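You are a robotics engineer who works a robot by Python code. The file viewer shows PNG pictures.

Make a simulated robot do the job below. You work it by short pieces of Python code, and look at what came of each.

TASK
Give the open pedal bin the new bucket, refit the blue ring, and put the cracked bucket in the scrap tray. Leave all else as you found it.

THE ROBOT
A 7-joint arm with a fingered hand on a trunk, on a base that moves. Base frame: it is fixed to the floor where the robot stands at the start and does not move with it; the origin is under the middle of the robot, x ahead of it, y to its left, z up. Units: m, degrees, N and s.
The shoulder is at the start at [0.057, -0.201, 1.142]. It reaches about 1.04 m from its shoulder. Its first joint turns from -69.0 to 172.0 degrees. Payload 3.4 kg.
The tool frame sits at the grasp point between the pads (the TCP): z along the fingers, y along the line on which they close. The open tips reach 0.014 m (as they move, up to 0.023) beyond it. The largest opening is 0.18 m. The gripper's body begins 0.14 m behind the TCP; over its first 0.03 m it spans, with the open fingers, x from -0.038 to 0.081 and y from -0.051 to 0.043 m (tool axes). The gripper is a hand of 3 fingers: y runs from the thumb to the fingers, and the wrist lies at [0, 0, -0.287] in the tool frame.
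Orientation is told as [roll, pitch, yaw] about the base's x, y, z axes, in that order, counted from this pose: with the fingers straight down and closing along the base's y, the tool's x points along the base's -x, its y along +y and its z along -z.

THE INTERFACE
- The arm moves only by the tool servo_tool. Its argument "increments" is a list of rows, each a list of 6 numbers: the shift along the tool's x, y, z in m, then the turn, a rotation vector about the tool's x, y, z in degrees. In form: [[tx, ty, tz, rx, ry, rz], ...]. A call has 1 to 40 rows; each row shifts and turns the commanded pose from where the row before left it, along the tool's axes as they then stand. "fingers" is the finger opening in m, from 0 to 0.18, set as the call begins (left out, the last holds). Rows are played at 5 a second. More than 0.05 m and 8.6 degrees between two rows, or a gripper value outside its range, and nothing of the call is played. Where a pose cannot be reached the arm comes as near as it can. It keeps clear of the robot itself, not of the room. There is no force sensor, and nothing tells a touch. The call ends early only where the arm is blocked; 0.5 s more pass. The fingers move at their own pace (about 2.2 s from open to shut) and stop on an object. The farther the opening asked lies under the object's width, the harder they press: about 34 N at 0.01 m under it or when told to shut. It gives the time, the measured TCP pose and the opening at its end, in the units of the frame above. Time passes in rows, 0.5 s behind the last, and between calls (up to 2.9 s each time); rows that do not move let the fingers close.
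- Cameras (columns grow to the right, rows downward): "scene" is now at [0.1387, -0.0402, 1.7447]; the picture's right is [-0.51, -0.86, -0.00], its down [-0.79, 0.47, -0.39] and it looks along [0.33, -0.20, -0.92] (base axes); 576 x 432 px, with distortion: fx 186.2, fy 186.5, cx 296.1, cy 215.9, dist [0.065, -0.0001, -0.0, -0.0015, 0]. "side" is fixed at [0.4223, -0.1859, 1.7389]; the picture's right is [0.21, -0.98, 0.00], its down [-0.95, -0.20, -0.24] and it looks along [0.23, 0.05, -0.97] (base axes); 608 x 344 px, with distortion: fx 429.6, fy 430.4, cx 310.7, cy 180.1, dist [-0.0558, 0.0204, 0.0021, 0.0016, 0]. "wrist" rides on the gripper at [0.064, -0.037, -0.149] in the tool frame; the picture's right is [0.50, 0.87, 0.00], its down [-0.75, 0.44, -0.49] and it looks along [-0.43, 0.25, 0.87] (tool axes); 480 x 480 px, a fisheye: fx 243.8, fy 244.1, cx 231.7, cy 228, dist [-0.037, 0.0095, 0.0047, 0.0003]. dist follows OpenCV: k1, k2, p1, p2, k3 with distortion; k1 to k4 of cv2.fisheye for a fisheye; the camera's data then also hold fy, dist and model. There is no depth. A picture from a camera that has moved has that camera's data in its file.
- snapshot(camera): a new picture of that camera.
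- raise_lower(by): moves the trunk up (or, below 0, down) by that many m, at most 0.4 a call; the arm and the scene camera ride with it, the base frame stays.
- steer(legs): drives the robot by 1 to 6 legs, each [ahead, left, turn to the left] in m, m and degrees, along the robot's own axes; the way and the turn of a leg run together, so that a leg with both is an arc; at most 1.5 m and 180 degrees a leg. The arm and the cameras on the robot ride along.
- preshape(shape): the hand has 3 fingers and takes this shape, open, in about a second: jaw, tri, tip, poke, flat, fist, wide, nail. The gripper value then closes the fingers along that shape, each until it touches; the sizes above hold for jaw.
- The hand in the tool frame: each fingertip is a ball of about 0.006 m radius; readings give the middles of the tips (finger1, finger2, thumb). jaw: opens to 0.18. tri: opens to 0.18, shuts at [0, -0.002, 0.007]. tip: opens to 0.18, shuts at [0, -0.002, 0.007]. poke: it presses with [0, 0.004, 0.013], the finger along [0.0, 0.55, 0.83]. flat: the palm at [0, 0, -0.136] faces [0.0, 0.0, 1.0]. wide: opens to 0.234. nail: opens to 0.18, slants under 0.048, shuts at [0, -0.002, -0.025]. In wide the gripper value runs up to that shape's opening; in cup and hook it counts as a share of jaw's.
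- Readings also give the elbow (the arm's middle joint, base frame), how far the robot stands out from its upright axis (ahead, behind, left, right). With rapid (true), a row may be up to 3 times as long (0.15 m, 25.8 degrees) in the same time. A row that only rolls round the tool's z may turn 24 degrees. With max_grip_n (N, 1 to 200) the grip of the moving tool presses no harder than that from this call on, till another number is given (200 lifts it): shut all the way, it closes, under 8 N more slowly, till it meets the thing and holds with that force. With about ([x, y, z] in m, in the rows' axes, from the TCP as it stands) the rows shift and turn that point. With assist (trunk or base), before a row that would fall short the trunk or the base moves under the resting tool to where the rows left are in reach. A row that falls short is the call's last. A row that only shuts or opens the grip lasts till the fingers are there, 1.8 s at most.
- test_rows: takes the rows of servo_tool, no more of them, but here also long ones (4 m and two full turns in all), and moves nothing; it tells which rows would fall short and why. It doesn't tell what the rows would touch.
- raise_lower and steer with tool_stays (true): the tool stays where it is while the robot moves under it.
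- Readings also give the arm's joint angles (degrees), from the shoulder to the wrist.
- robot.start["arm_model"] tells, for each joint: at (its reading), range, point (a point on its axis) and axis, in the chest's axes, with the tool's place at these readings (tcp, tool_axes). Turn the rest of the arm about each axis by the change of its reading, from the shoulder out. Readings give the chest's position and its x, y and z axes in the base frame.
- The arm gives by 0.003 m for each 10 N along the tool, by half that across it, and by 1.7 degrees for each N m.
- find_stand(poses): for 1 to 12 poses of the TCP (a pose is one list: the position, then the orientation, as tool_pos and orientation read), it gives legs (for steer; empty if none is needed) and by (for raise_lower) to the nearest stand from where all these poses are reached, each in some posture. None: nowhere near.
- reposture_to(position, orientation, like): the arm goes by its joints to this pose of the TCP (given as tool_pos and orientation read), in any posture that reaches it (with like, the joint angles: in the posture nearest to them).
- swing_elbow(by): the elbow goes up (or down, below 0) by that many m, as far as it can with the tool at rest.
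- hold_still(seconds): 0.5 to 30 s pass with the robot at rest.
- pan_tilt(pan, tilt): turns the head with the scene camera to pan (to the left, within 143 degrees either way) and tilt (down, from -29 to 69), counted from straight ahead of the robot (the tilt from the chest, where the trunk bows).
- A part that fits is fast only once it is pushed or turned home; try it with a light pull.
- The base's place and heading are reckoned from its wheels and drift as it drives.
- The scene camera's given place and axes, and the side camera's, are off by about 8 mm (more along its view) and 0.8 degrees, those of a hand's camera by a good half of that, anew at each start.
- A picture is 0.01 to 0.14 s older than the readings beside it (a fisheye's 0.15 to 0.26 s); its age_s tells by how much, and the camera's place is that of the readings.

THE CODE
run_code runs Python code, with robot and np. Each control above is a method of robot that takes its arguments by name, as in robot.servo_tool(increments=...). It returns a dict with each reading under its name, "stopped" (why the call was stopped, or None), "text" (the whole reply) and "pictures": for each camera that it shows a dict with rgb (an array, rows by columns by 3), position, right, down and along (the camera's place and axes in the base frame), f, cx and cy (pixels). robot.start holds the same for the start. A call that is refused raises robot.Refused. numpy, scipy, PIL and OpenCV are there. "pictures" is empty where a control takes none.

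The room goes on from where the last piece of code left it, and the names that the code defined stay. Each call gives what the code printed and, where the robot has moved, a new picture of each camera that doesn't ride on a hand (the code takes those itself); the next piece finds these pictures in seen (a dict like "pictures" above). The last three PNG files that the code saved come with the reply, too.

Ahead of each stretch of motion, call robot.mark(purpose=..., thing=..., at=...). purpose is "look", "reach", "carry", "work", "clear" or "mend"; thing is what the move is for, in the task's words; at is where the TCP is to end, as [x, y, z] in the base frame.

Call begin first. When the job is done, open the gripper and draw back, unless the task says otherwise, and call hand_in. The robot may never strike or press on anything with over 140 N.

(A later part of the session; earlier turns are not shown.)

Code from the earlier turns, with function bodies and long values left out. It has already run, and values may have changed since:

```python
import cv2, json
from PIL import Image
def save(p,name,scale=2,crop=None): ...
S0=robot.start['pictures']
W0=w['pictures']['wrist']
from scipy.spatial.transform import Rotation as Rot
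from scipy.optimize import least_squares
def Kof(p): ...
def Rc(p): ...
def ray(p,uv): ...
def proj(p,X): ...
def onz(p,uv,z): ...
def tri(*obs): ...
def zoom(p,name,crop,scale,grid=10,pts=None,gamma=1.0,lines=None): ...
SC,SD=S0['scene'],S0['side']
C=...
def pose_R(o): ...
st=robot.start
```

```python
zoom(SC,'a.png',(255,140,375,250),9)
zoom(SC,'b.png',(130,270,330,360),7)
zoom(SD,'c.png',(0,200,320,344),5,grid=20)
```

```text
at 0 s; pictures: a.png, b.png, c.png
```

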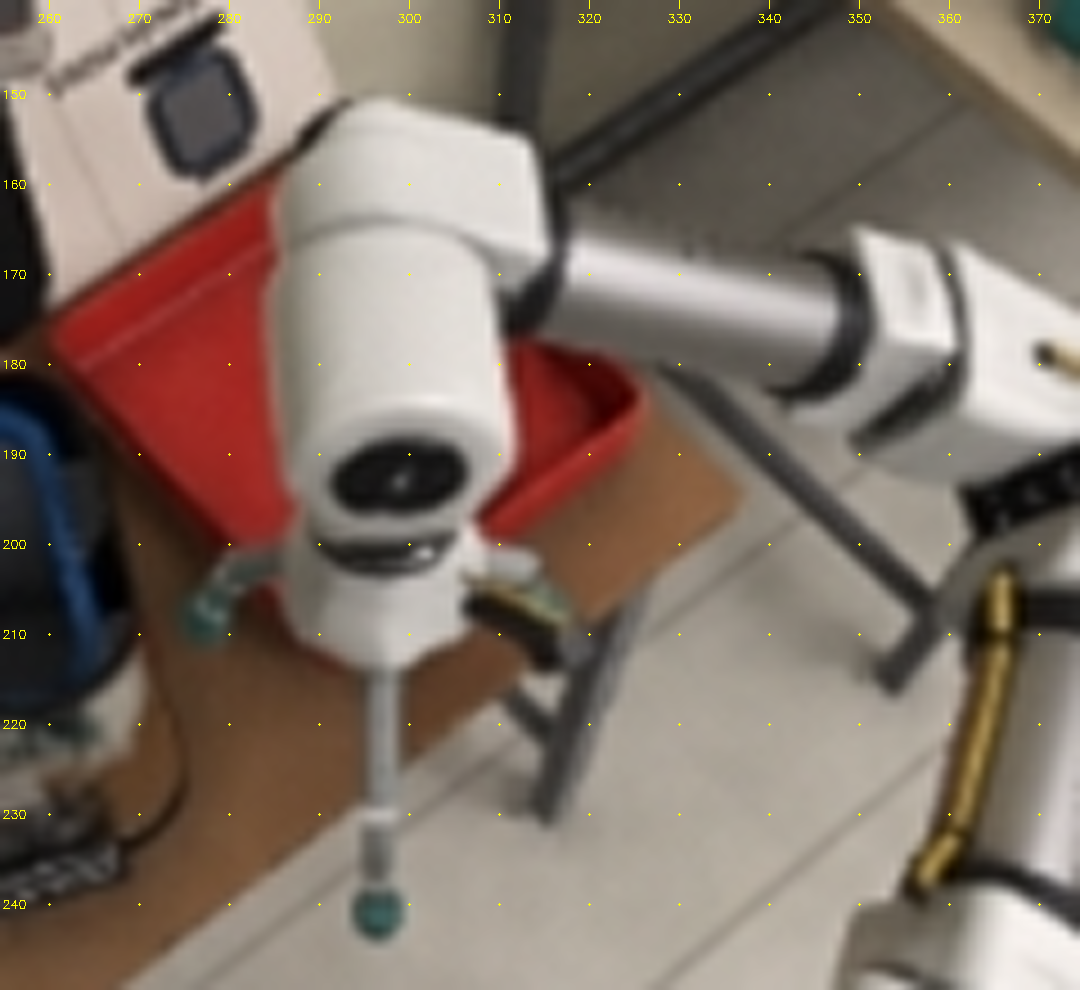

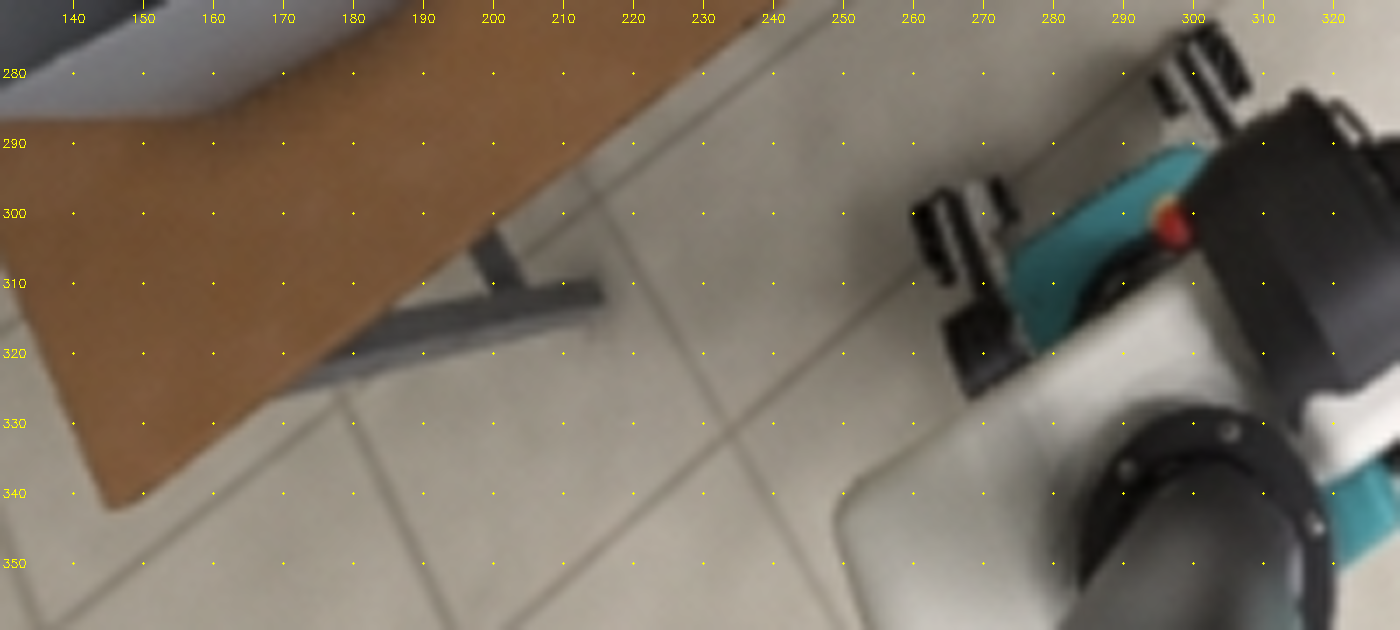

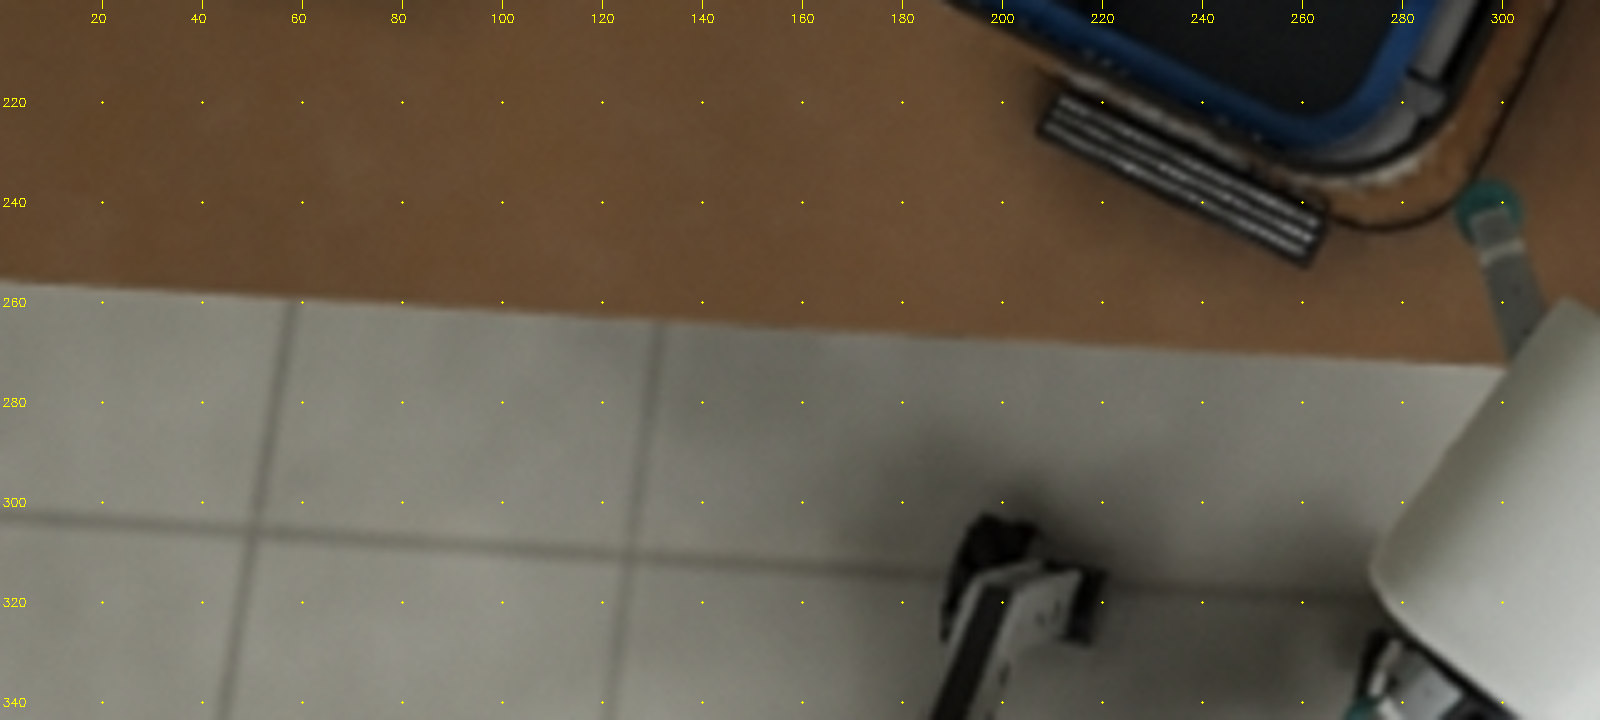

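```python
def adj(p,d):
    q=dict(p); R=Rot.from_rotvec(np.radians(d[3:6])).as_matrix()
    q['position']=p['position']+d[:3]
    for k in('right','down','along'): q[k]=R@p[k]
    return q
def rrect(c,yaw,a,b,r,z,n=10):
    # a: half depth (local x), b: half width (local y)
    P=[]
    for i,(sx,sy) in enumerate([(1,1),(-1,1),(-1,-1),(1,-1)]):
        t=np.radians(90*i+np.linspace(0,90,n))
        P.append(np.c_[sx*(a-r)+r*np.cos(t),sy*(b-r)+r*np.sin(t)])
    Q=[]
    for i in range(4):
        Q.append(P[i]); Q.append(np.linspace(P[i][-1],P[(i+1)%4][0],8)[1:-1])
    Q=np.vstack(Q+[P[0][:1]]); return loc(c,yaw,np.c_[Q,np.full(len(Q),z)])
def loc(c,yaw,Q):
    Q=np.array(Q,float); return Q@Rot.from_euler('z',yaw,degrees=True).as_matrix().T+np.array([c[0],c[1],0])
def sdf(X,c,yaw,a,b,r):
    q=(X-np.array([c[0],c[1],0]))@Rot.from_euler('z',yaw,degrees=True).as_matrix()
    d=np.abs(q[:,:2])-[a-r,b-r]
    return np.linalg.norm(np.maximum(d,0),axis=1)+np.minimum(d.max(1),0)-r
def pdist(L,pts):
    pts=np.array(pts,float);A=L[:-1];D=L[1:]-A
    t=np.clip(((pts[:,None]-A)*D).sum(2)/((D*D).sum(1)+1e-12),0,1)
    E=pts[:,None]-(A+t[...,None]*D); n=np.linalg.norm(E,axis=2); i=n.argmin(1); j=np.arange(len(pts))
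    return n[j,i]*np.sign(D[i,0]*E[j,i,1]-D[i,1]*E[j,i,0])
P0=dict(bx=.62,by=-.02,byaw=-14,A=.095,B=.12,R=.04,Zb=.95,Zt=.70,ra=.082,rb=.098,rr=.03,Zr=.935,
 nx=.6,ny=.42,nyaw=0,na=.075,nb=.09,nr=.025,Zn=.93,ma=.065,mb=.08,tx=.7,ty=-.38,tyaw=9,ta=.15,tb=.15,tr=.02,Zy=.76,
 Tx=.7,Ty=.08,Tyaw=9,Ta=.3,Tb=.6,Ztab=.95,tl=.02,tby=.096)
names=list(P0)
EDG=[('bin','SD',[(225,102.3),(215,104.3),(206,111),(200,120),(190,137.5),(180,154.5),(173,167.5),(171.5,175),(174,186),(180,193.5),(240,104.8),(300,133.5),(310,140),(316.5,150),(318.3,160)]),
('bin','SC',[(220,188.5),(214,196),(214.5,205),(216.5,217),(257,181),(263,184.5),(266,191),(268.5,203)]),
('bin','W',[(170,357),(175,367),(190,376),(210,384),(245,394),(260,395.3),(280,392),(300,384),(325,373)]),
('binbase','SD',[(275,245.5),(285,244),(294.5,236),(303,219),(312,200),(316.5,188)]),
('binbase','SC',[(275.5,226),(272,232.5),(240,241.7),(235,239.5)]),
('binbase','W',[(248,208.5),(235,212),(220,224),(200,243),(190,253),(260,212)]),
('ring','SD',[(235,111.7),(225,113.7),(218,119.5),(212,129.5),(192,164),(186,177),(185,184),(187,192),(245,113.3),(260,120),(280,129),(297,137.3),(304,143),(307.5,153),(306,162),(279.5,217),(274,225),(266,229)]),
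('ring','W',[(183.5,353),(190,363),(210,372),(245,384),(258,385),(275,381.5),(315,363.5),(330,353)]),
('new','SD',[(10,79),(40,83),(65,87.3),(73,92),(77,101),(71,120),(63.5,145),(57,164),(50,171),(40,173),(20,169),(0,165.3)]),
('new','SC',[(152,229.5),(157.5,232),(162,245),(165.7,258),(163,264.5),(145,273.7),(125,285),(118,286.3),(114,283),(110.5,268),(107.5,255),(111,248),(130,239)]),
('newbase','SD',[(115.5,135),(110,155),(102,180),(92,190.5),(70,187),(50,183.5)]),
('newbase','SC',[(189,266),(186,271),(175,277.5),(162,285),(185,253)]),
('tray','SD',[(355,110.5),(400,112.5),(455,115),(465,121),(468.5,180),(472,235),(466,244),(420,244),(345,120),(343.5,170),(342,220)]),
('tray','W',[(142,311),(120,304),(95,295),(38,170),(39,195),(45,165.5),(110,181),(140,191),(163,200),(168,212),(158,260)]),
('tray','SC',[(260,177),(270,169.5),(283,160.5),(270,189),(326,184),(316,192)]),
('table','SD',[(0,255.5),(100,261),(200,266.7),(300,272.7),(450,280),(475,240),(471,140),(16,65),(100,18.5),(190,21.5)]),
('table','SC',[(140,329),(130,305),(100,243),(120,222),(190,184),(160,332.5),(200,301),(240,270.5),(325,205),(330,186.5)]),
('table','W',[(80,122),(160,142),(240,169),(340,213),(430,256),(430,293),(47,145)]),
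]
def curves(P):
    g=P
    return dict(bin=rrect((g['bx'],g['by']),g['byaw'],g['A'],g['B'],g['R'],g['Zb']),
     binbase=rrect((g['bx'],g['by']),g['byaw'],g['A'],g['B'],g['R'],g['Zt']+.003),
     ring=rrect((g['bx'],g['by']),g['byaw'],g['ra'],g['rb'],g['rr'],g['Zr']),
     new=rrect((g['nx'],g['ny']),g['nyaw'],g['na'],g['nb'],g['nr'],g['Zn']),
     newbase=rrect((g['nx'],g['ny']),g['nyaw'],g['ma'],g['mb'],g['nr'],g['Zt']+.002),
     tray=rrect((g['tx'],g['ty']),g['tyaw'],g['ta'],g['tb'],g['tr'],g['Zy']),
     table=rrect((g['Tx'],g['Ty']),g['Tyaw'],g['Ta'],g['Tb'],.002,g['Zt']))
PT={k:C[k] for k in('pedL','pedR','hingeL','hingeR','crack','rib1','rib2')}
def cams(x): return dict(SD=adj(SD,x[0:6]),SC=adj(SC,x[6:12]),W=adj(W0,x[12:18]))
key=lambda p:'SD' if p is SD else 'SC' if p is SC else 'W'
tipsW=[np.array(st['tool_pos'])+pose_R(st['orientation'])@np.array(t) for t in st['fingertips']]
def res(x):
    cm=cams(x);P=dict(zip(names,x[21:]));cv=curves(P);r=[]
    r+=list(x[0:3]/.006)+list(x[3:6]/.55)+list(x[6:9]/.006)+list(x[9:12]/.55)+list(x[12:15]/.003)+list(x[15:18]/.3)
    for n,c,pts in EDG: r+=list(pdist(proj(cm[c],cv[n]),pts)/.6)
    for k,v in PT.items():
        X,_=tri(*[(cm[key(p)],uv) for p,uv in v])
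        for p,uv in v: r+=list((proj(cm[key(p)],X)-uv)/.7)
    for s,a in (((207.5,137),(288,382.5)),((197,155),(307,374.5))):
        X=loc((P['bx'],P['by']),P['byaw'],[P['tl']*(1 if s[1]<140 else -1),P['tby'],P['Ztab']])
        r+=list((proj(cm['SD'],X)-s)/.8)+list((proj(cm['W'],X)-a)/.8)
    for s,a in (((50.5,306),(178.5,326.3)),((125.3,310.5),(234,331.8))):
        r+=list((proj(cm['SC'],onz(cm['SD'],s,0))-a)/.6) if s[0]>100 and False else []
    # visual pads: radial and z offsets x[18], x[19]
    c0=np.array(st['tool_pos']);V=[]
    for T in tipsW:
        u=T-c0;u[2]=0;u/=np.linalg.norm(u);V.append(T+u*x[18]+[0,0,x[19]])
    for c,i,uv in [('SD',1,(297.5,241.5)),('SD',2,(373.5,312.7)),('SC',0,(296.5,241)),('SC',1,(277.3,208.3)),('W',0,(358,142)),('W',1,(227.5,303)),('W',2,(99,143))]:
        r+=list((proj(cm[c],V[i])-uv)/(1.5 if c=='W' else .7))
    r+=[x[20],x[18]/.01,x[19]/.01]
    return np.array(r)
x0=np.r_[np.zeros(21),[P0[k] for k in names]]
sol=least_squares(res,x0,loss='soft_l1',x_scale='jac',max_nfev=60)
print(sol.cost,len(sol.fun));print(sol.x[:21].reshape(-1,3))
P=dict(zip(names,sol.x[21:]));print({k:round(float(v),4) for k,v in P.items()})
cm=cams(sol.x);cv=curves(P)
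for n,c,pts in EDG: print(n,c,np.round(pdist(proj(cm[c],cv[n]),pts),1))
for k,v in PT.items(): print(k,tri(*[(cm[key(p)],uv) for p,uv in v]))
zoom(SD,'a.png',(0,0,608,344),3,grid=0,lines=[proj(cm['SD'],v) for v in cv.values()],gamma=.7)
zoom(W0,'b.png',(0,80,480,420),3,grid=0,lines=[proj(cm['W'],v) for v in cv.values()],gamma=.7)
```

```text
280.9637942315201 240
[[-0.0002 -0.0063 -0.0031]
 [-0.3725  0.6431  0.223 ]
 [-0.0055 -0.0103  0.0045]
 [-0.37    0.5015  0.634 ]
 [ 0.0013  0.0033 -0.0005]
 [ 0.4515 -0.4074  0.1781]
 [ 0.0046  0.005  -0.    ]]
{'bx': 0.5953, 'by': -0.0338, 'byaw': -13.6988, 'A': 0.1017, 'B': 0.1207, 'R': 0.0507, 'Zb': 0.9663, 'Zt': 0.7148, 'ra': 0.0978, 'rb': 0.0978, 'rr': 0.0431, 'Zr': 0.9476, 'nx': 0.4885, 'ny': 1.1942, 'nyaw': 7.0286, 'na': 0.0678, 'nb': 0.7901, 'nr': -0.1231, 'Zn': 0.9499, 'ma': 0.0676, 'mb': -6.6719, 'tx': 0.6964, 'ty': -0.3645, 'tyaw': 10.1566, 'ta': 0.156, 'tb': 0.1466, 'tr': 0.0287, 'Zy': 0.7693, 'Tx': 0.7171, 'Ty': 0.0685, 'Tyaw': 9.171, 'Ta': 0.322, 'Tb': 0.5998, 'Ztab': 0.9648, 'tl': 0.0199, 'tby': 0.0919}
bin SD [-0.1  0.4  0.1 -0.1 -0.1  0.1  0.3  0.4 -0.1 -0.8  0.7 -0.2 -0.5 -0.5
 -0.1]
bin SC [ 0.5 -0.2 -0.1 -0.3 -0.1 -0.3  0.2 -0.6]
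bin W [-0.2 -0.1  1.   1.4  0.2 -0.4 -0.6 -0.7 -0.3]
binbase SD [0.1 0.4 0.6 0.5 0.2 0.3]
binbase SC [0.3 0.  0.3 0.6]
binbase W [-0.  -0.6 -0.2 -0.3  1.  -0.6]
ring SD [-0.5  0.2 -0.1 -0.2  0.3 -0.1 -0.  -0.1 -0.2 -0.   0.2  0.   0.3 -0.1
 -0.8 -0.   0.7  0.3]
ring W [ 0.  -0.1  0.1 -0.3  0.   0.4  0.7 -0.8]
new SD [ 14.8  -0.2  -0.4  -1.2  -2.1 -21.5 -19.3   0.2   0.1   2.8   1.6   6.4]
new SC [ -0.1  -2.5 -12.2   0.8   0.4   3.5   2.7   0.2  -4.7 -11.3   1.6   6.
  -3.4]
newbase SD [-0.4 20.   8.  -3.3 -1.5  0.4]
newbase SC [ 1.8 -0.7 -0.2  0.6  0.3]
tray SD [ 0.4 -0.1 -0.3  0.2 -0.8  0.3  0.2 -0.  -0.5 -0.   0.6]
tray W [ 0.2 -0.3 -0.   0.9 -0.2 -2.3  0.7 -0.   0.  -0.6  0.3]
tray SC [ 0.6 -0.3 -0.1 -0.   0.2 -0.6]
table SD [ 0.3 -0.4 -0.8 -0.5 -0.9  0.3 -0.3  0.6  0.  -0. ]
table SC [-0.1 -0.6 -0.1  0.3 -0.3 -0.1 -0.4  0.1  0.4  0.2]
table W [ 0.2  2.   1.9 -0.9  1.3  0.1 -0.1]
pedL (array([0.4889, 0.0641, 0.7456]), [array([-0.1, -0.2]), array([0.1, 0.1]), array([-0.1,  0.2])])
pedR (array([ 0.4555, -0.0734,  0.7428]), [array([-0. , -0.5]), array([0.2, 0. ]), array([0.3, 0.1])])
hingeL (array([ 0.7098, -0.0234,  0.9667]), [array([0.3, 0.3]), array([-0.2, -0. ])])
hingeR (array([ 0.6908, -0.0954,  0.9722]), [array([-0.1, -0.1]), array([0.1, 0. ])])
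crack (array([ 0.6756, -0.0727,  0.8959]), [array([0.1, 0.1]), array([-0.1, -0. ])])
rib1 (array([0.6435, 0.3202, 0.9311]), [array([0.1, 0.1]), array([-0.1, -0. ])])
rib2 (array([0.5488, 0.321 , 0.9279]), [array([0., 0.]), array([-0., -0.])])
at 0 s; pictures: a.png, b.png
```

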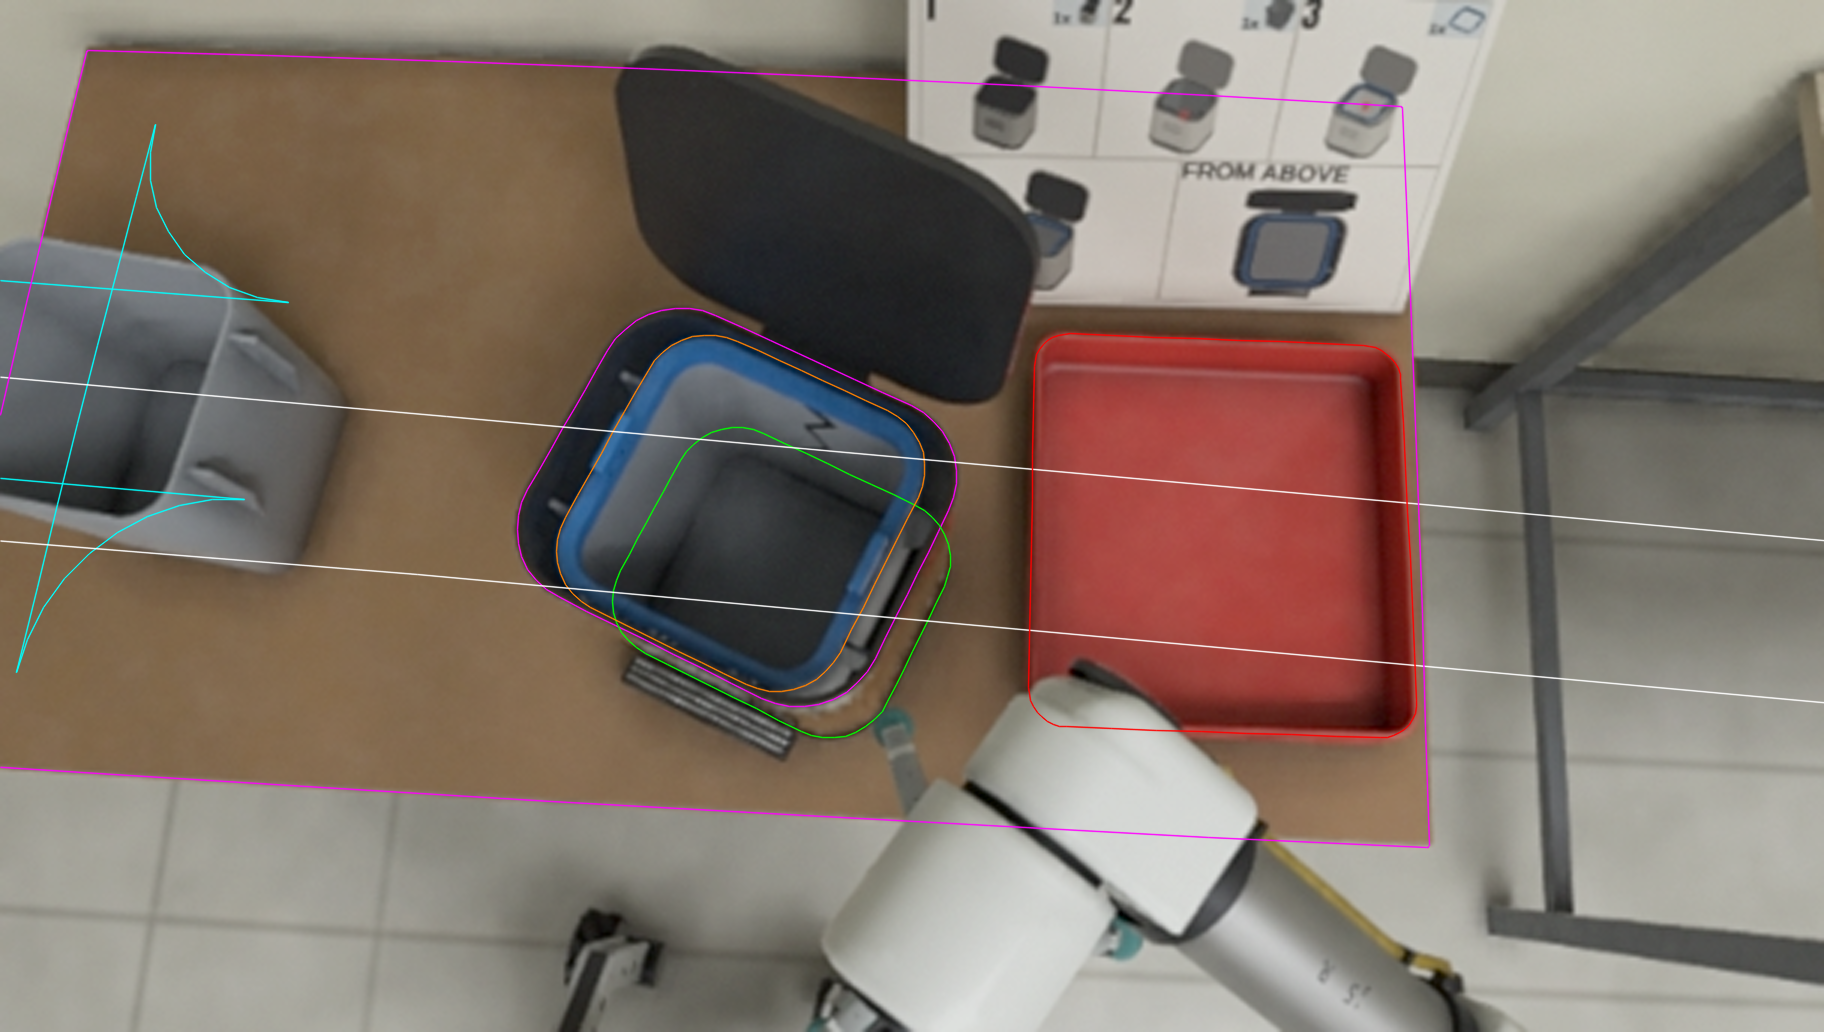

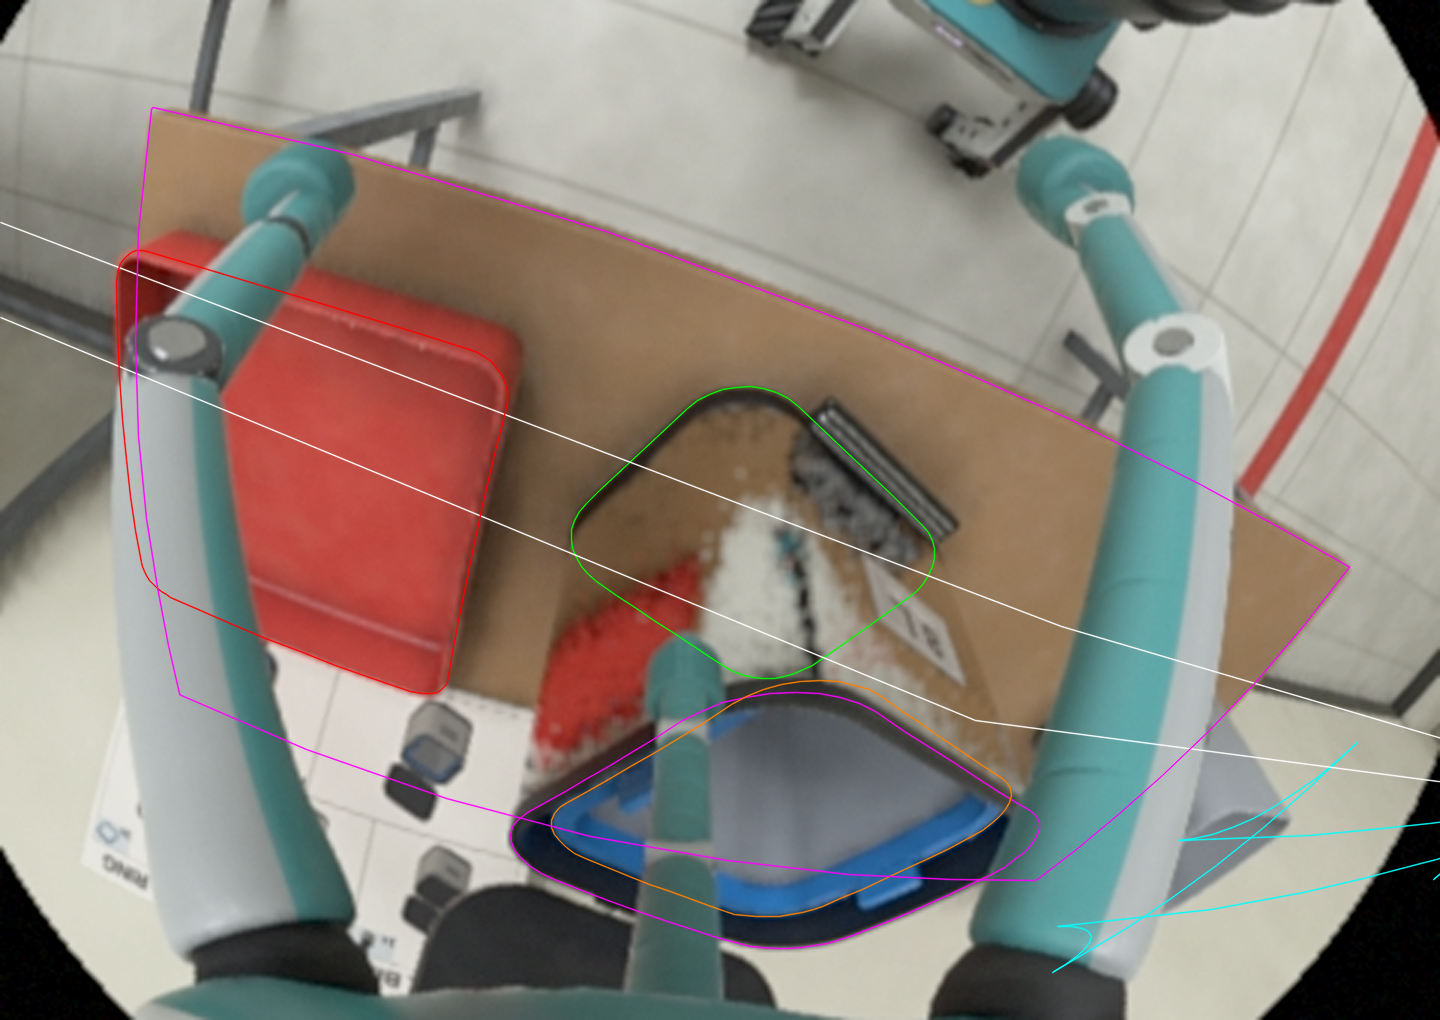

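```python
P1=dict(P);P1.update(nx=.595,ny=.43,nyaw=0,na=.09,nb=.09,nr=.035,Zn=.94,ma=.085,mb=.085)
x0=np.r_[sol.x[:21],[P1[k] for k in names]]
def res2(x):
    P=dict(zip(names,x[21:]))
    return np.r_[res(x),(P['ma']-P['mb'])/.002,(P['nr']-.035)/.01]
sol=least_squares(res2,x0,loss='soft_l1',x_scale=np.where(np.abs(x0)>5,1,.01)+np.r_[[0,0,0,1,1,1]*3,np.zeros(len(x0)-18)],max_nfev=60)
print(sol.cost,len(sol.fun));print(sol.x[:21].reshape(-1,3))
P=dict(zip(names,sol.x[21:]));print({k:round(float(v),4) for k,v in P.items()})
cm=cams(sol.x);cv=curves(P)
for n,c,pts in EDG:
    if n.startswith('new'):print(n,c,np.round(pdist(proj(cm[c],cv[n]),pts),1))
for k,v in PT.items(): print(k,tri(*[(cm[key(p)],uv) for p,uv in v])[0])
zoom(SD,'a.png',(0,0,608,344),3,grid=0,lines=[proj(cm['SD'],v) for v in cv.values()],gamma=.7)
zoom(SC,'b.png',(90,130,350,350),5,grid=0,lines=[proj(cm['SC'],v) for v in cv.values()],gamma=.7)
```

```text
52.03548774579605 242
[[ 0.0023 -0.0055 -0.0037]
 [-0.4181  0.7979  0.0741]
 [-0.0092 -0.0083  0.0037]
 [-0.5278  0.3285  0.6804]
 [ 0.0011  0.0032 -0.0004]
 [ 0.4567 -0.4567  0.097 ]
 [ 0.0047  0.0048 -0.    ]]
{'bx': 0.5954, 'by': -0.0345, 'byaw': -13.8752, 'A': 0.1017, 'B': 0.1206, 'R': 0.051, 'Zb': 0.9667, 'Zt': 0.7164, 'ra': 0.0977, 'rb': 0.0976, 'rr': 0.0433, 'Zr': 0.9483, 'nx': 0.5958, 'ny': 0.4362, 'nyaw': 1.6695, 'na': 0.0911, 'nb': 0.0945, 'nr': 0.0317, 'Zn': 0.9295, 'ma': 0.0856, 'mb': 0.0825, 'tx': 0.6949, 'ty': -0.3646, 'tyaw': 10.0583, 'ta': 0.1555, 'tb': 0.1461, 'tr': 0.0285, 'Zy': 0.7713, 'Tx': 0.7163, 'Ty': 0.0671, 'Tyaw': 9.0988, 'Ta': 0.321, 'Tb': 0.5983, 'Ztab': 0.9653, 'tl': 0.0199, 'tby': 0.092}
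new SD [-0.3  0.6  0.4 -0.8 -0.1 -0.4  0.2  0.4  0.5  0.2 -0.2 -0.2]
new SC [ 0.2  0.5  0.  -0.6 -0.  -0.8 -0.1  0.   0.1 -0.2 -0.2  0.2 -0.1]
newbase SD [ 0.1 -0.1 -0.7  0.5  0.1  0.4]
newbase SC [-0.4 -0.6 -0.4  0.   0.2]
pedL [0.4889 0.0637 0.7457]
pedR [ 0.4554 -0.0737  0.7431]
hingeL [ 0.7117 -0.0232  0.9628]
hingeR [ 0.6922 -0.0955  0.9693]
crack [ 0.6766 -0.0729  0.8931]
rib1 [0.6469 0.324  0.9227]
rib2 [0.5513 0.3249 0.9196]
at 0 s; pictures: a.png, b.png
```

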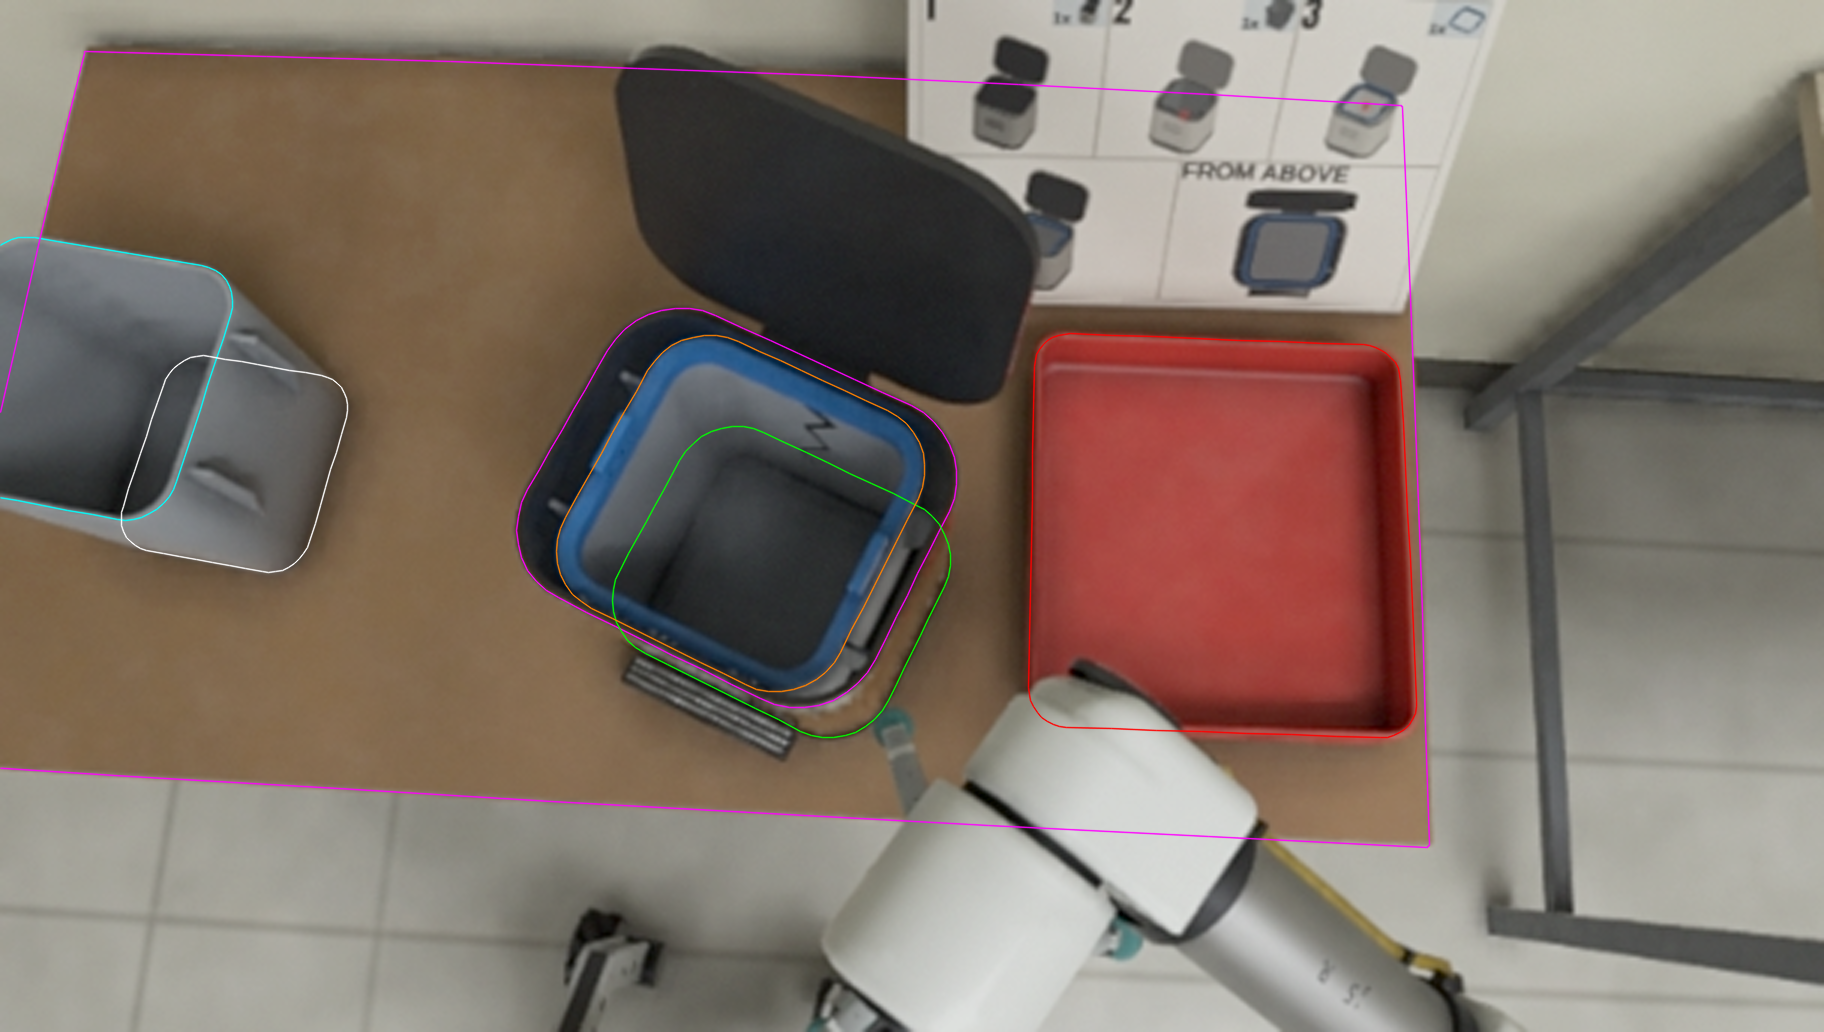

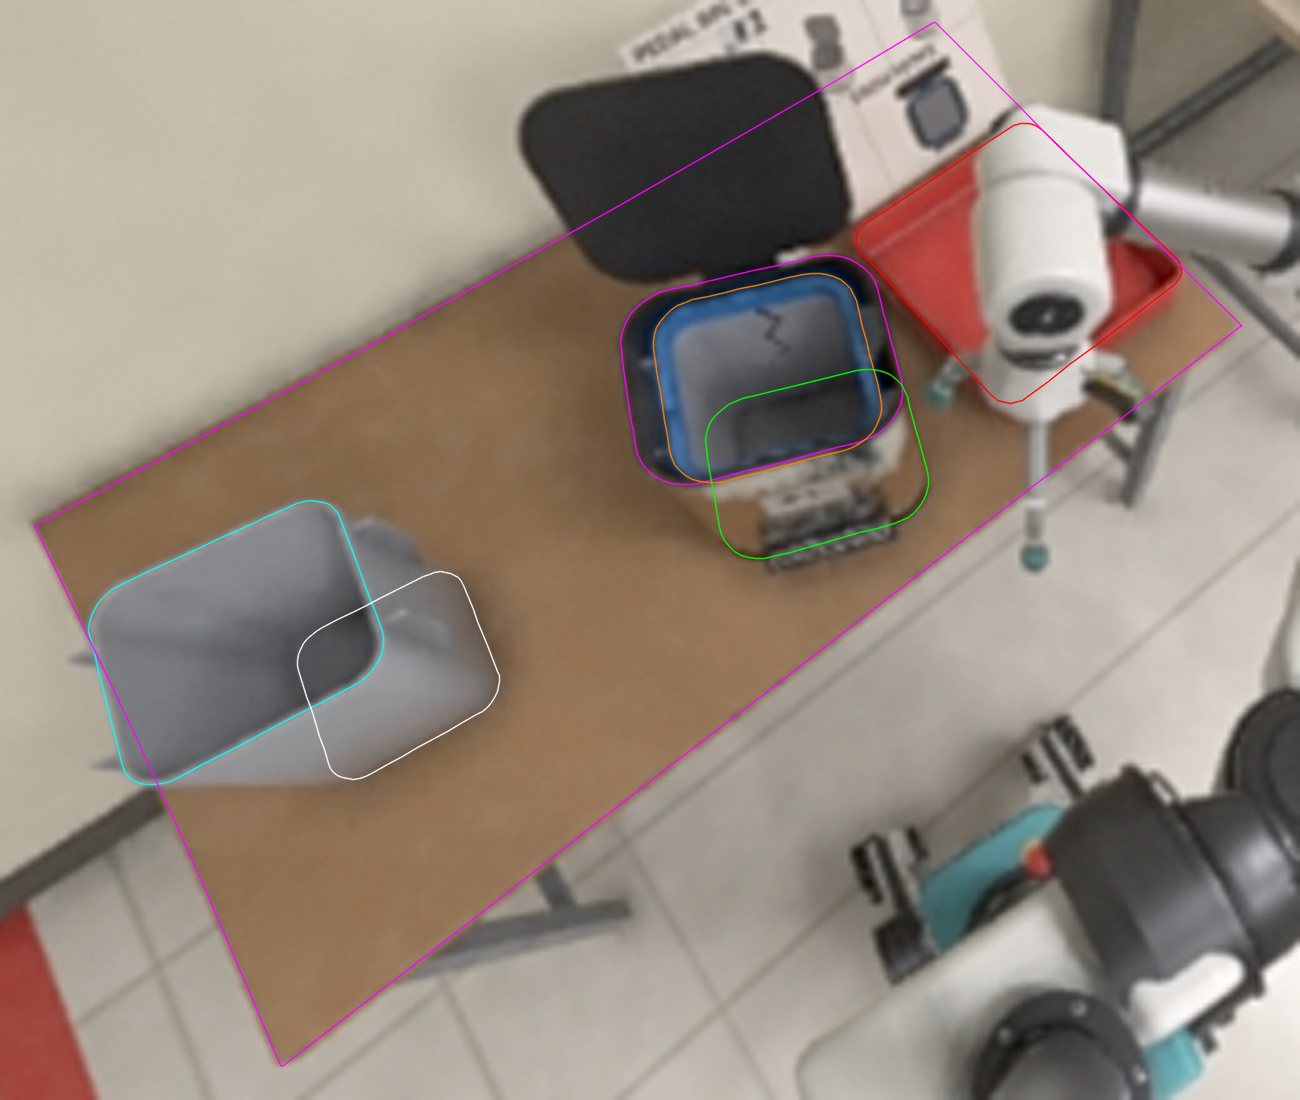

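```python
AM=robot.start['arm_model']
def fk(q):
    R=np.eye(3);t=np.zeros(3);pts=[]
    for i in range(7):
        a=np.array(AM['axis'][i]);a=a/np.linalg.norm(a);p=np.array(AM['point'][i])
        pts.append(R@p+t)
        Ri=Rot.from_rotvec(a*np.radians(q[i]-AM['at'][i])).as_matrix()
        t=t+R@(p-Ri@p);R=R@Ri
    return R@np.array(AM['tcp'])+t,R@np.array(AM['tool_axes']).T,pts
lo,hi=np.array(AM['range']).T
def ik(pos,o,cp,cR,q0):
    Rt=cR.T@pose_R(o);pt=cR.T@(np.array(pos)-cp)
    def f(q):
        p,R,_=fk(q);m=(q-(lo+hi)/2)/((hi-lo)/2)
        return np.r_[(p-pt)*1000,Rot.from_matrix(Rt.T@R).as_rotvec()*300,.3*m**4,(q-q0)*.002]
    s=least_squares(f,np.clip(q0,lo+1,hi-1),bounds=(lo,hi),max_nfev=80)
    return s.x,np.linalg.norm(s.fun[:6]),cR@fk(s.x)[2][3]+cp
poses={'tabL':[.617,.055,.96,0,0,-14],'bin':[.595,-.035,.91,0,0,-14],'binHi':[.595,-.035,1.21,0,0,-14],'ringpark':[.44,.225,.745,0,0,90],
'parkHi':[.80,.22,1.19,0,0,0],'park':[.80,.22,.90,0,0,0],'new':[.596,.436,.90,0,0,2],'newHi':[.596,.436,1.2,0,0,2],'tray':[.68,-.365,.91,0,0,-14],'trayHi':[.66,-.36,1.15,0,0,-14]}
print(robot.find_stand(poses=list(poses.values()))['text'])
cR=np.array(st['chest axes']).T
for base in [(.10,.22,.15),(.12,.25,.2)]:
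    cp=np.array(st['chest position'])+base;q=np.array(AM['at'])
    print(base)
    for k,v in poses.items():
        q1,e,el=ik(v[:3],v[3:],cp,cR,q);print(k,np.round(q1),round(e,1),el)
# lid
for s,c in [((215,17),(199,149)),((338,75),(250,143))]: print(tri((cm['SD'],s),(cm['SC'],c)))
```

```text
legs: [[0.225, 0.225, 0.0]]
by: 0.1
(0.1, 0.22, 0.15)
tabL [ 89.  49. -86. 102. -96.  89. 157.] 0.0 [ 0.432  -0.2501  1.256 ]
bin [  76.   61.  -77.  105. -101.   87.  147.] 0.0 [ 0.36   -0.3026  1.2221]
binHi [124.  58. -96.  98. -73. 105. 146.] 0.0 [ 0.3659 -0.2894  1.3957]
ringpark [  71.   25. -102.  109. -121.   78.   90.] 0.0 [ 0.4766 -0.1186  1.1247]
parkHi [115.   7. -99.  39. -74. 100. 122.] 0.0 [0.5248 0.0034 1.4075]
park [ 87.  10. -87.  46. -98.  84. 126.] 0.0 [ 0.5359 -0.0165  1.2286]
new [  85.   -5.  -89.   68. -102.   87.  161.] 0.0 [0.5277 0.0864 1.2101]
newHi [ 125.   -7. -100.   63.  -59.   91.  155.] 0.0 [0.4945 0.0939 1.4629]
tray [ 78.  67. -75.  56. -95.  83.  92.] 0.0 [ 0.3281 -0.324   1.2404]
trayHi [115.  69. -93.  58. -92. 106.  93.] 0.0 [ 0.3172 -0.3294  1.3431]
(0.12, 0.25, 0.2)
tabL [  79.   53.  -81.  105. -101.   87.  155.] 0.0 [ 0.4206 -0.2423  1.2696]
bin [  65.   64.  -71.  105. -106.   83.  143.] 0.0 [ 0.3457 -0.2858  1.2469]
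binHi [116.  65. -91. 104. -78. 104. 145.] 0.0 [ 0.3588 -0.2864  1.4053]
ringpark [  65.   29. -103.  109. -127.   74.   88.] 0.0 [ 0.4687 -0.1128  1.1474]
parkHi [112.  16. -98.  54. -76.  96. 128.] 0.0 [ 0.5441 -0.0254  1.4351]
park [  82.   15.  -84.   53. -103.   82.  128.] 0.0 [ 0.5433 -0.0217  1.2435]
new [  76.   -1.  -86.   74. -111.   88.  163.] 0.0 [0.5371 0.0843 1.2085]
newHi [ 121.   -1. -100.   75.  -64.   87.  161.] 0.0 [0.5302 0.0847 1.4928]
tray [ 71.  68. -73.  52. -93.  78.  87.] 0.0 [ 0.3382 -0.2957  1.2729]
trayHi [108.  74. -90.  60. -93. 101.  91.] 0.0 [ 0.3129 -0.3121  1.3695]
(array([0.7479, 0.0114, 1.189 ]), [array([3.2, 3.7]), array([-2. , -0.7])])
(array([ 0.7162, -0.175 ,  1.1531]), [array([1.3, 1.2]), array([-0.6, -0.1])])
at 0 s; pictures: scene, side
```

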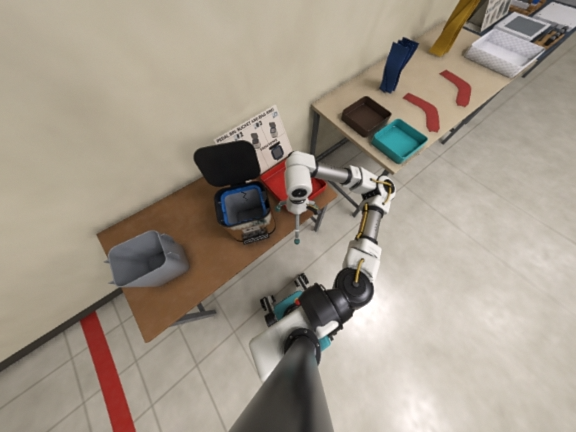

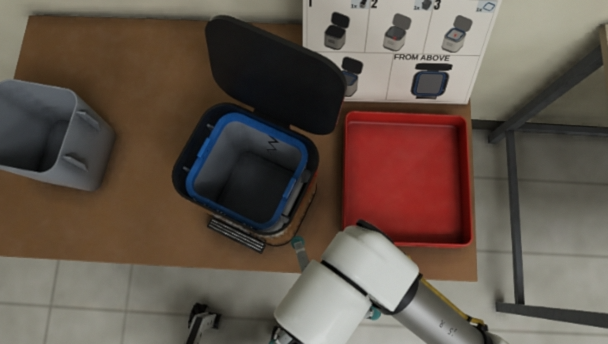

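```python
robot.mark(purpose='reach',thing='blue ring',at=[0.53,0.02,1.136])
r=robot.raise_lower(by=0.15);print(r['text'])
if r['stopped'] is None and r['tool_pos'][2]>1.08 and r['tool_pos'][0]<0.44:
    r=robot.steer(legs=[[0.14,0.23,0]]);print(r['text'])
W1=robot.snapshot(camera='wrist')['pictures']['wrist'];R1=r
zoom(W1,'a.png',(0,0,480,480),3,grid=20,gamma=.7)
```

```text
t: 2.3
tool_pos: [0.3923, -0.2098, 1.1345]
orientation: [0.0, -0.1, 0.1]
width: 0.1798
shape: jaw
fingertips: [[0.0832, 0.0481, 0.0064], [-0.083, 0.0477, 0.0072], [-0.0006, -0.0965, 0.0064]]
joint angles: [81.6, 54.9, -56.5, 116.7, -83.4, 115.6, 151.6]
elbow: [0.2677, -0.496, 1.269]
trunk travel left (down, up): [-0.4, 0.142]
robot x, y, heading: [-0.0053, 0.0021, -0.0]
stands out: [0.504, 0.255, 0.235, 0.589]
chest position: [0.0076, -0.0053, 1.2913]
chest axes: [[0.9998, 0.0001, -0.0185], [0.0, 1.0, 0.0047], [0.0185, -0.0047, 0.9998]]
head pan, tilt: [-30.8, 66.9]
t: 4.8
tool_pos: [0.5339, 0.0236, 1.1355]
orientation: [-0.1, -0.1, 0.2]
width: 0.1798
shape: jaw
fingertips: [[0.0832, 0.0481, 0.0064], [-0.083, 0.0477, 0.0072], [-0.0006, -0.0965, 0.0064]]
joint angles: [81.6, 54.9, -56.5, 116.7, -83.2, 115.7, 151.7]
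elbow: [0.409, -0.2661, 1.2686]
trunk travel left (down, up): [-0.397, 0.145]
robot x, y, heading: [0.1429, 0.2342, 0.0]
stands out: [0.504, 0.275, 0.261, 0.589]
chest position: [0.1492, 0.2279, 1.2917]
chest axes: [[0.9998, 0.0017, -0.0184], [-0.0016, 1.0, 0.0045], [0.0184, -0.0045, 0.9998]]
head pan, tilt: [-30.8, 66.9]
at 5 s; pictures: scene, side, a.png
```

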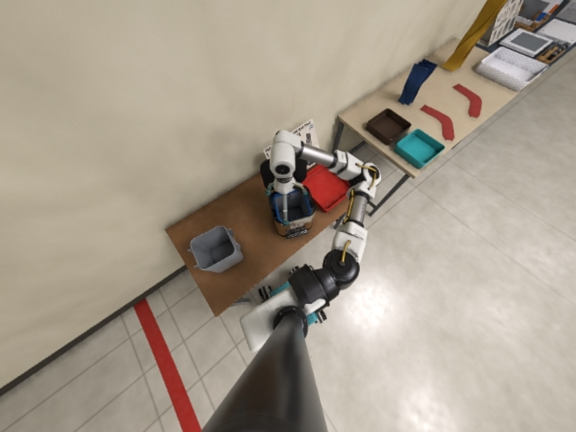

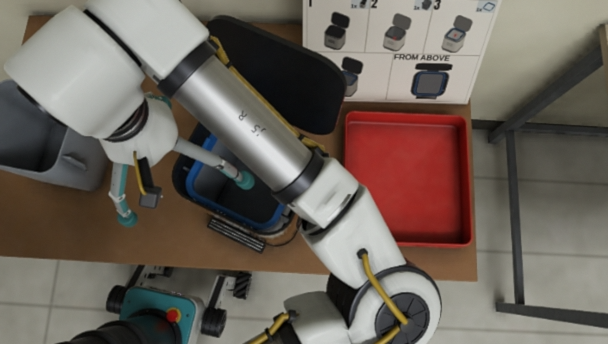

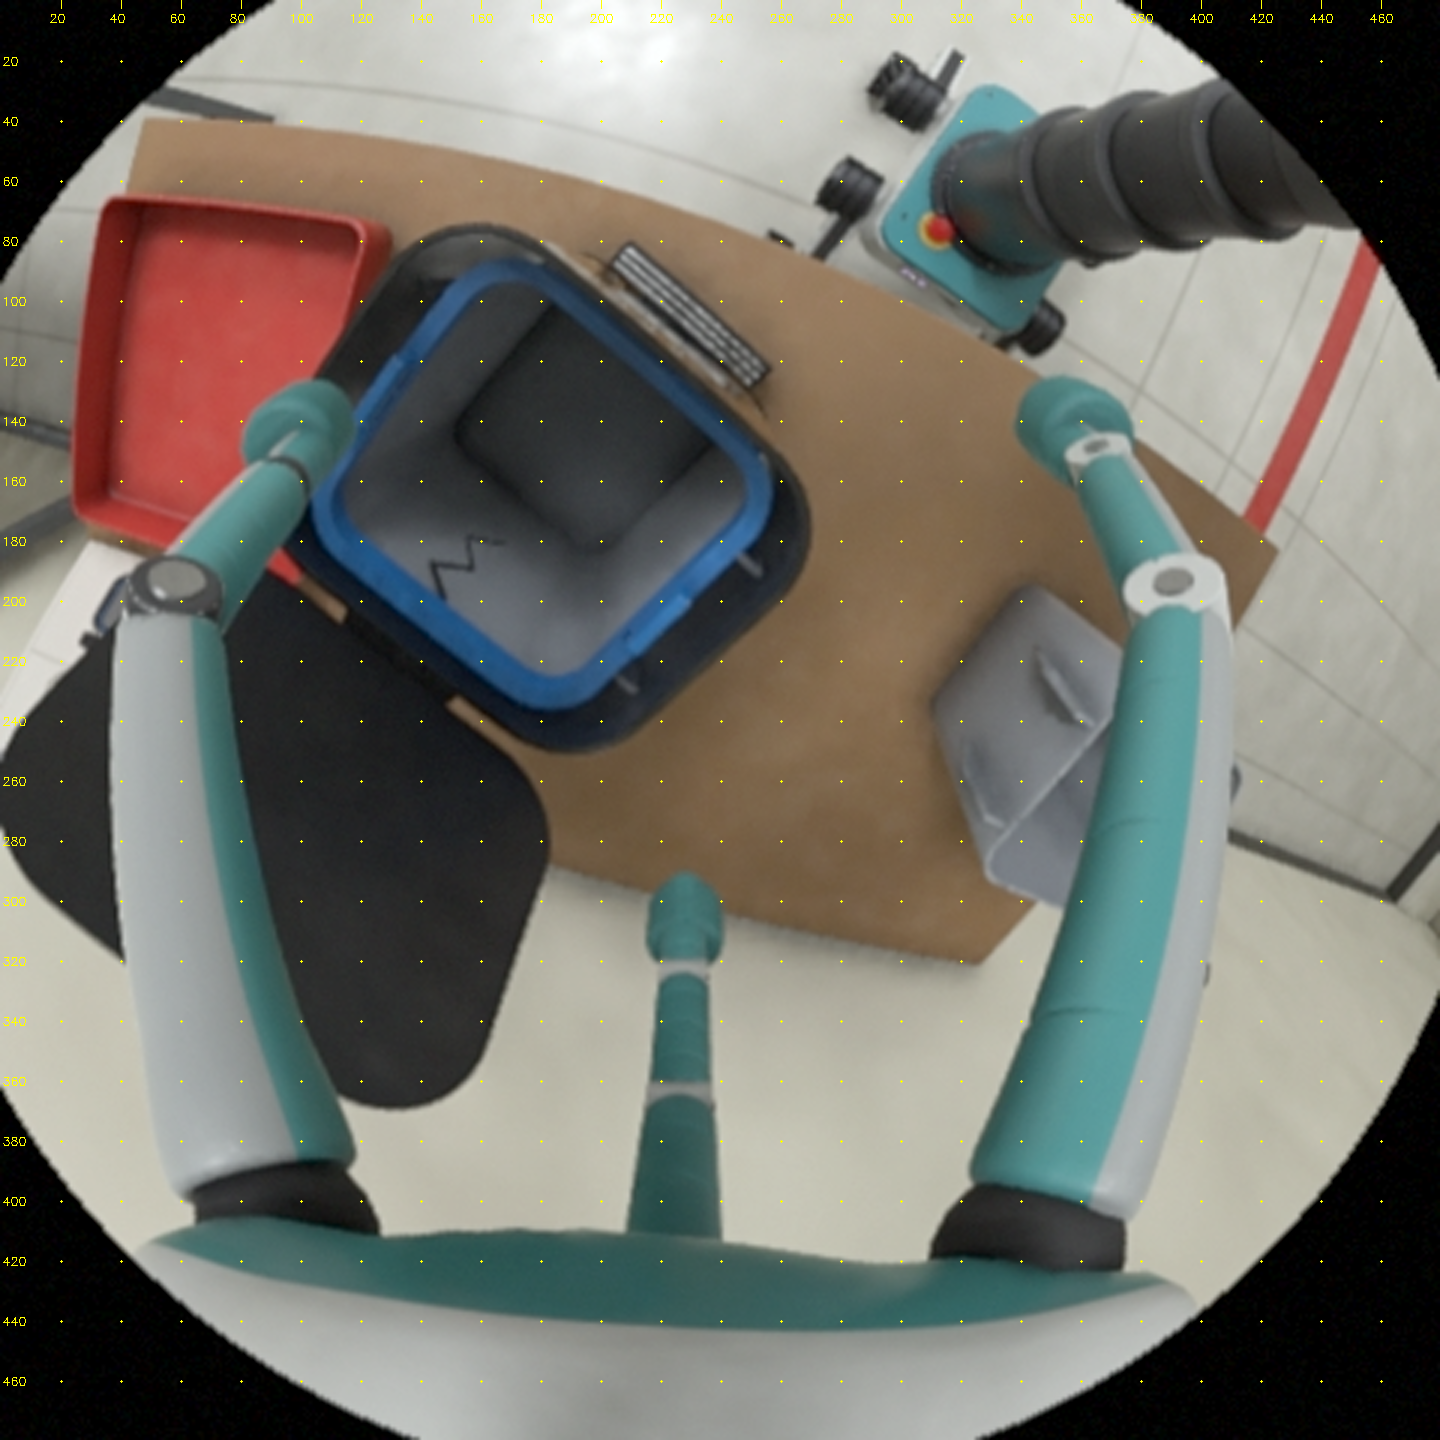

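```python
SC1,SD1=seen['scene'],seen['side']
dW=sol.x[12:18].copy()   # wrist correction, world axes at orientation 0 -> tool axes
R0=pose_R([0,0,0]);dWt=np.r_[R0.T@dW[:3],R0.T@dW[3:]]
def wadj(p,r,d=None):
    d=dWt if d is None else d
    R=pose_R(r['orientation']);return adj(p,np.r_[R@d[:3],R@d[3:]])
zoom(W1,'a.png',(90,65,280,260),7,gamma=.55)
zoom(W1,'b.png',(0,20,440,340),3,grid=0,gamma=.7,lines=[proj(wadj(W1,R1),v) for v in cv.values()])
zoom(SD1,'c.png',(80,80,300,260),6,gamma=.7)
```

```text
at 5 s; pictures: a.png, b.png, c.png
```

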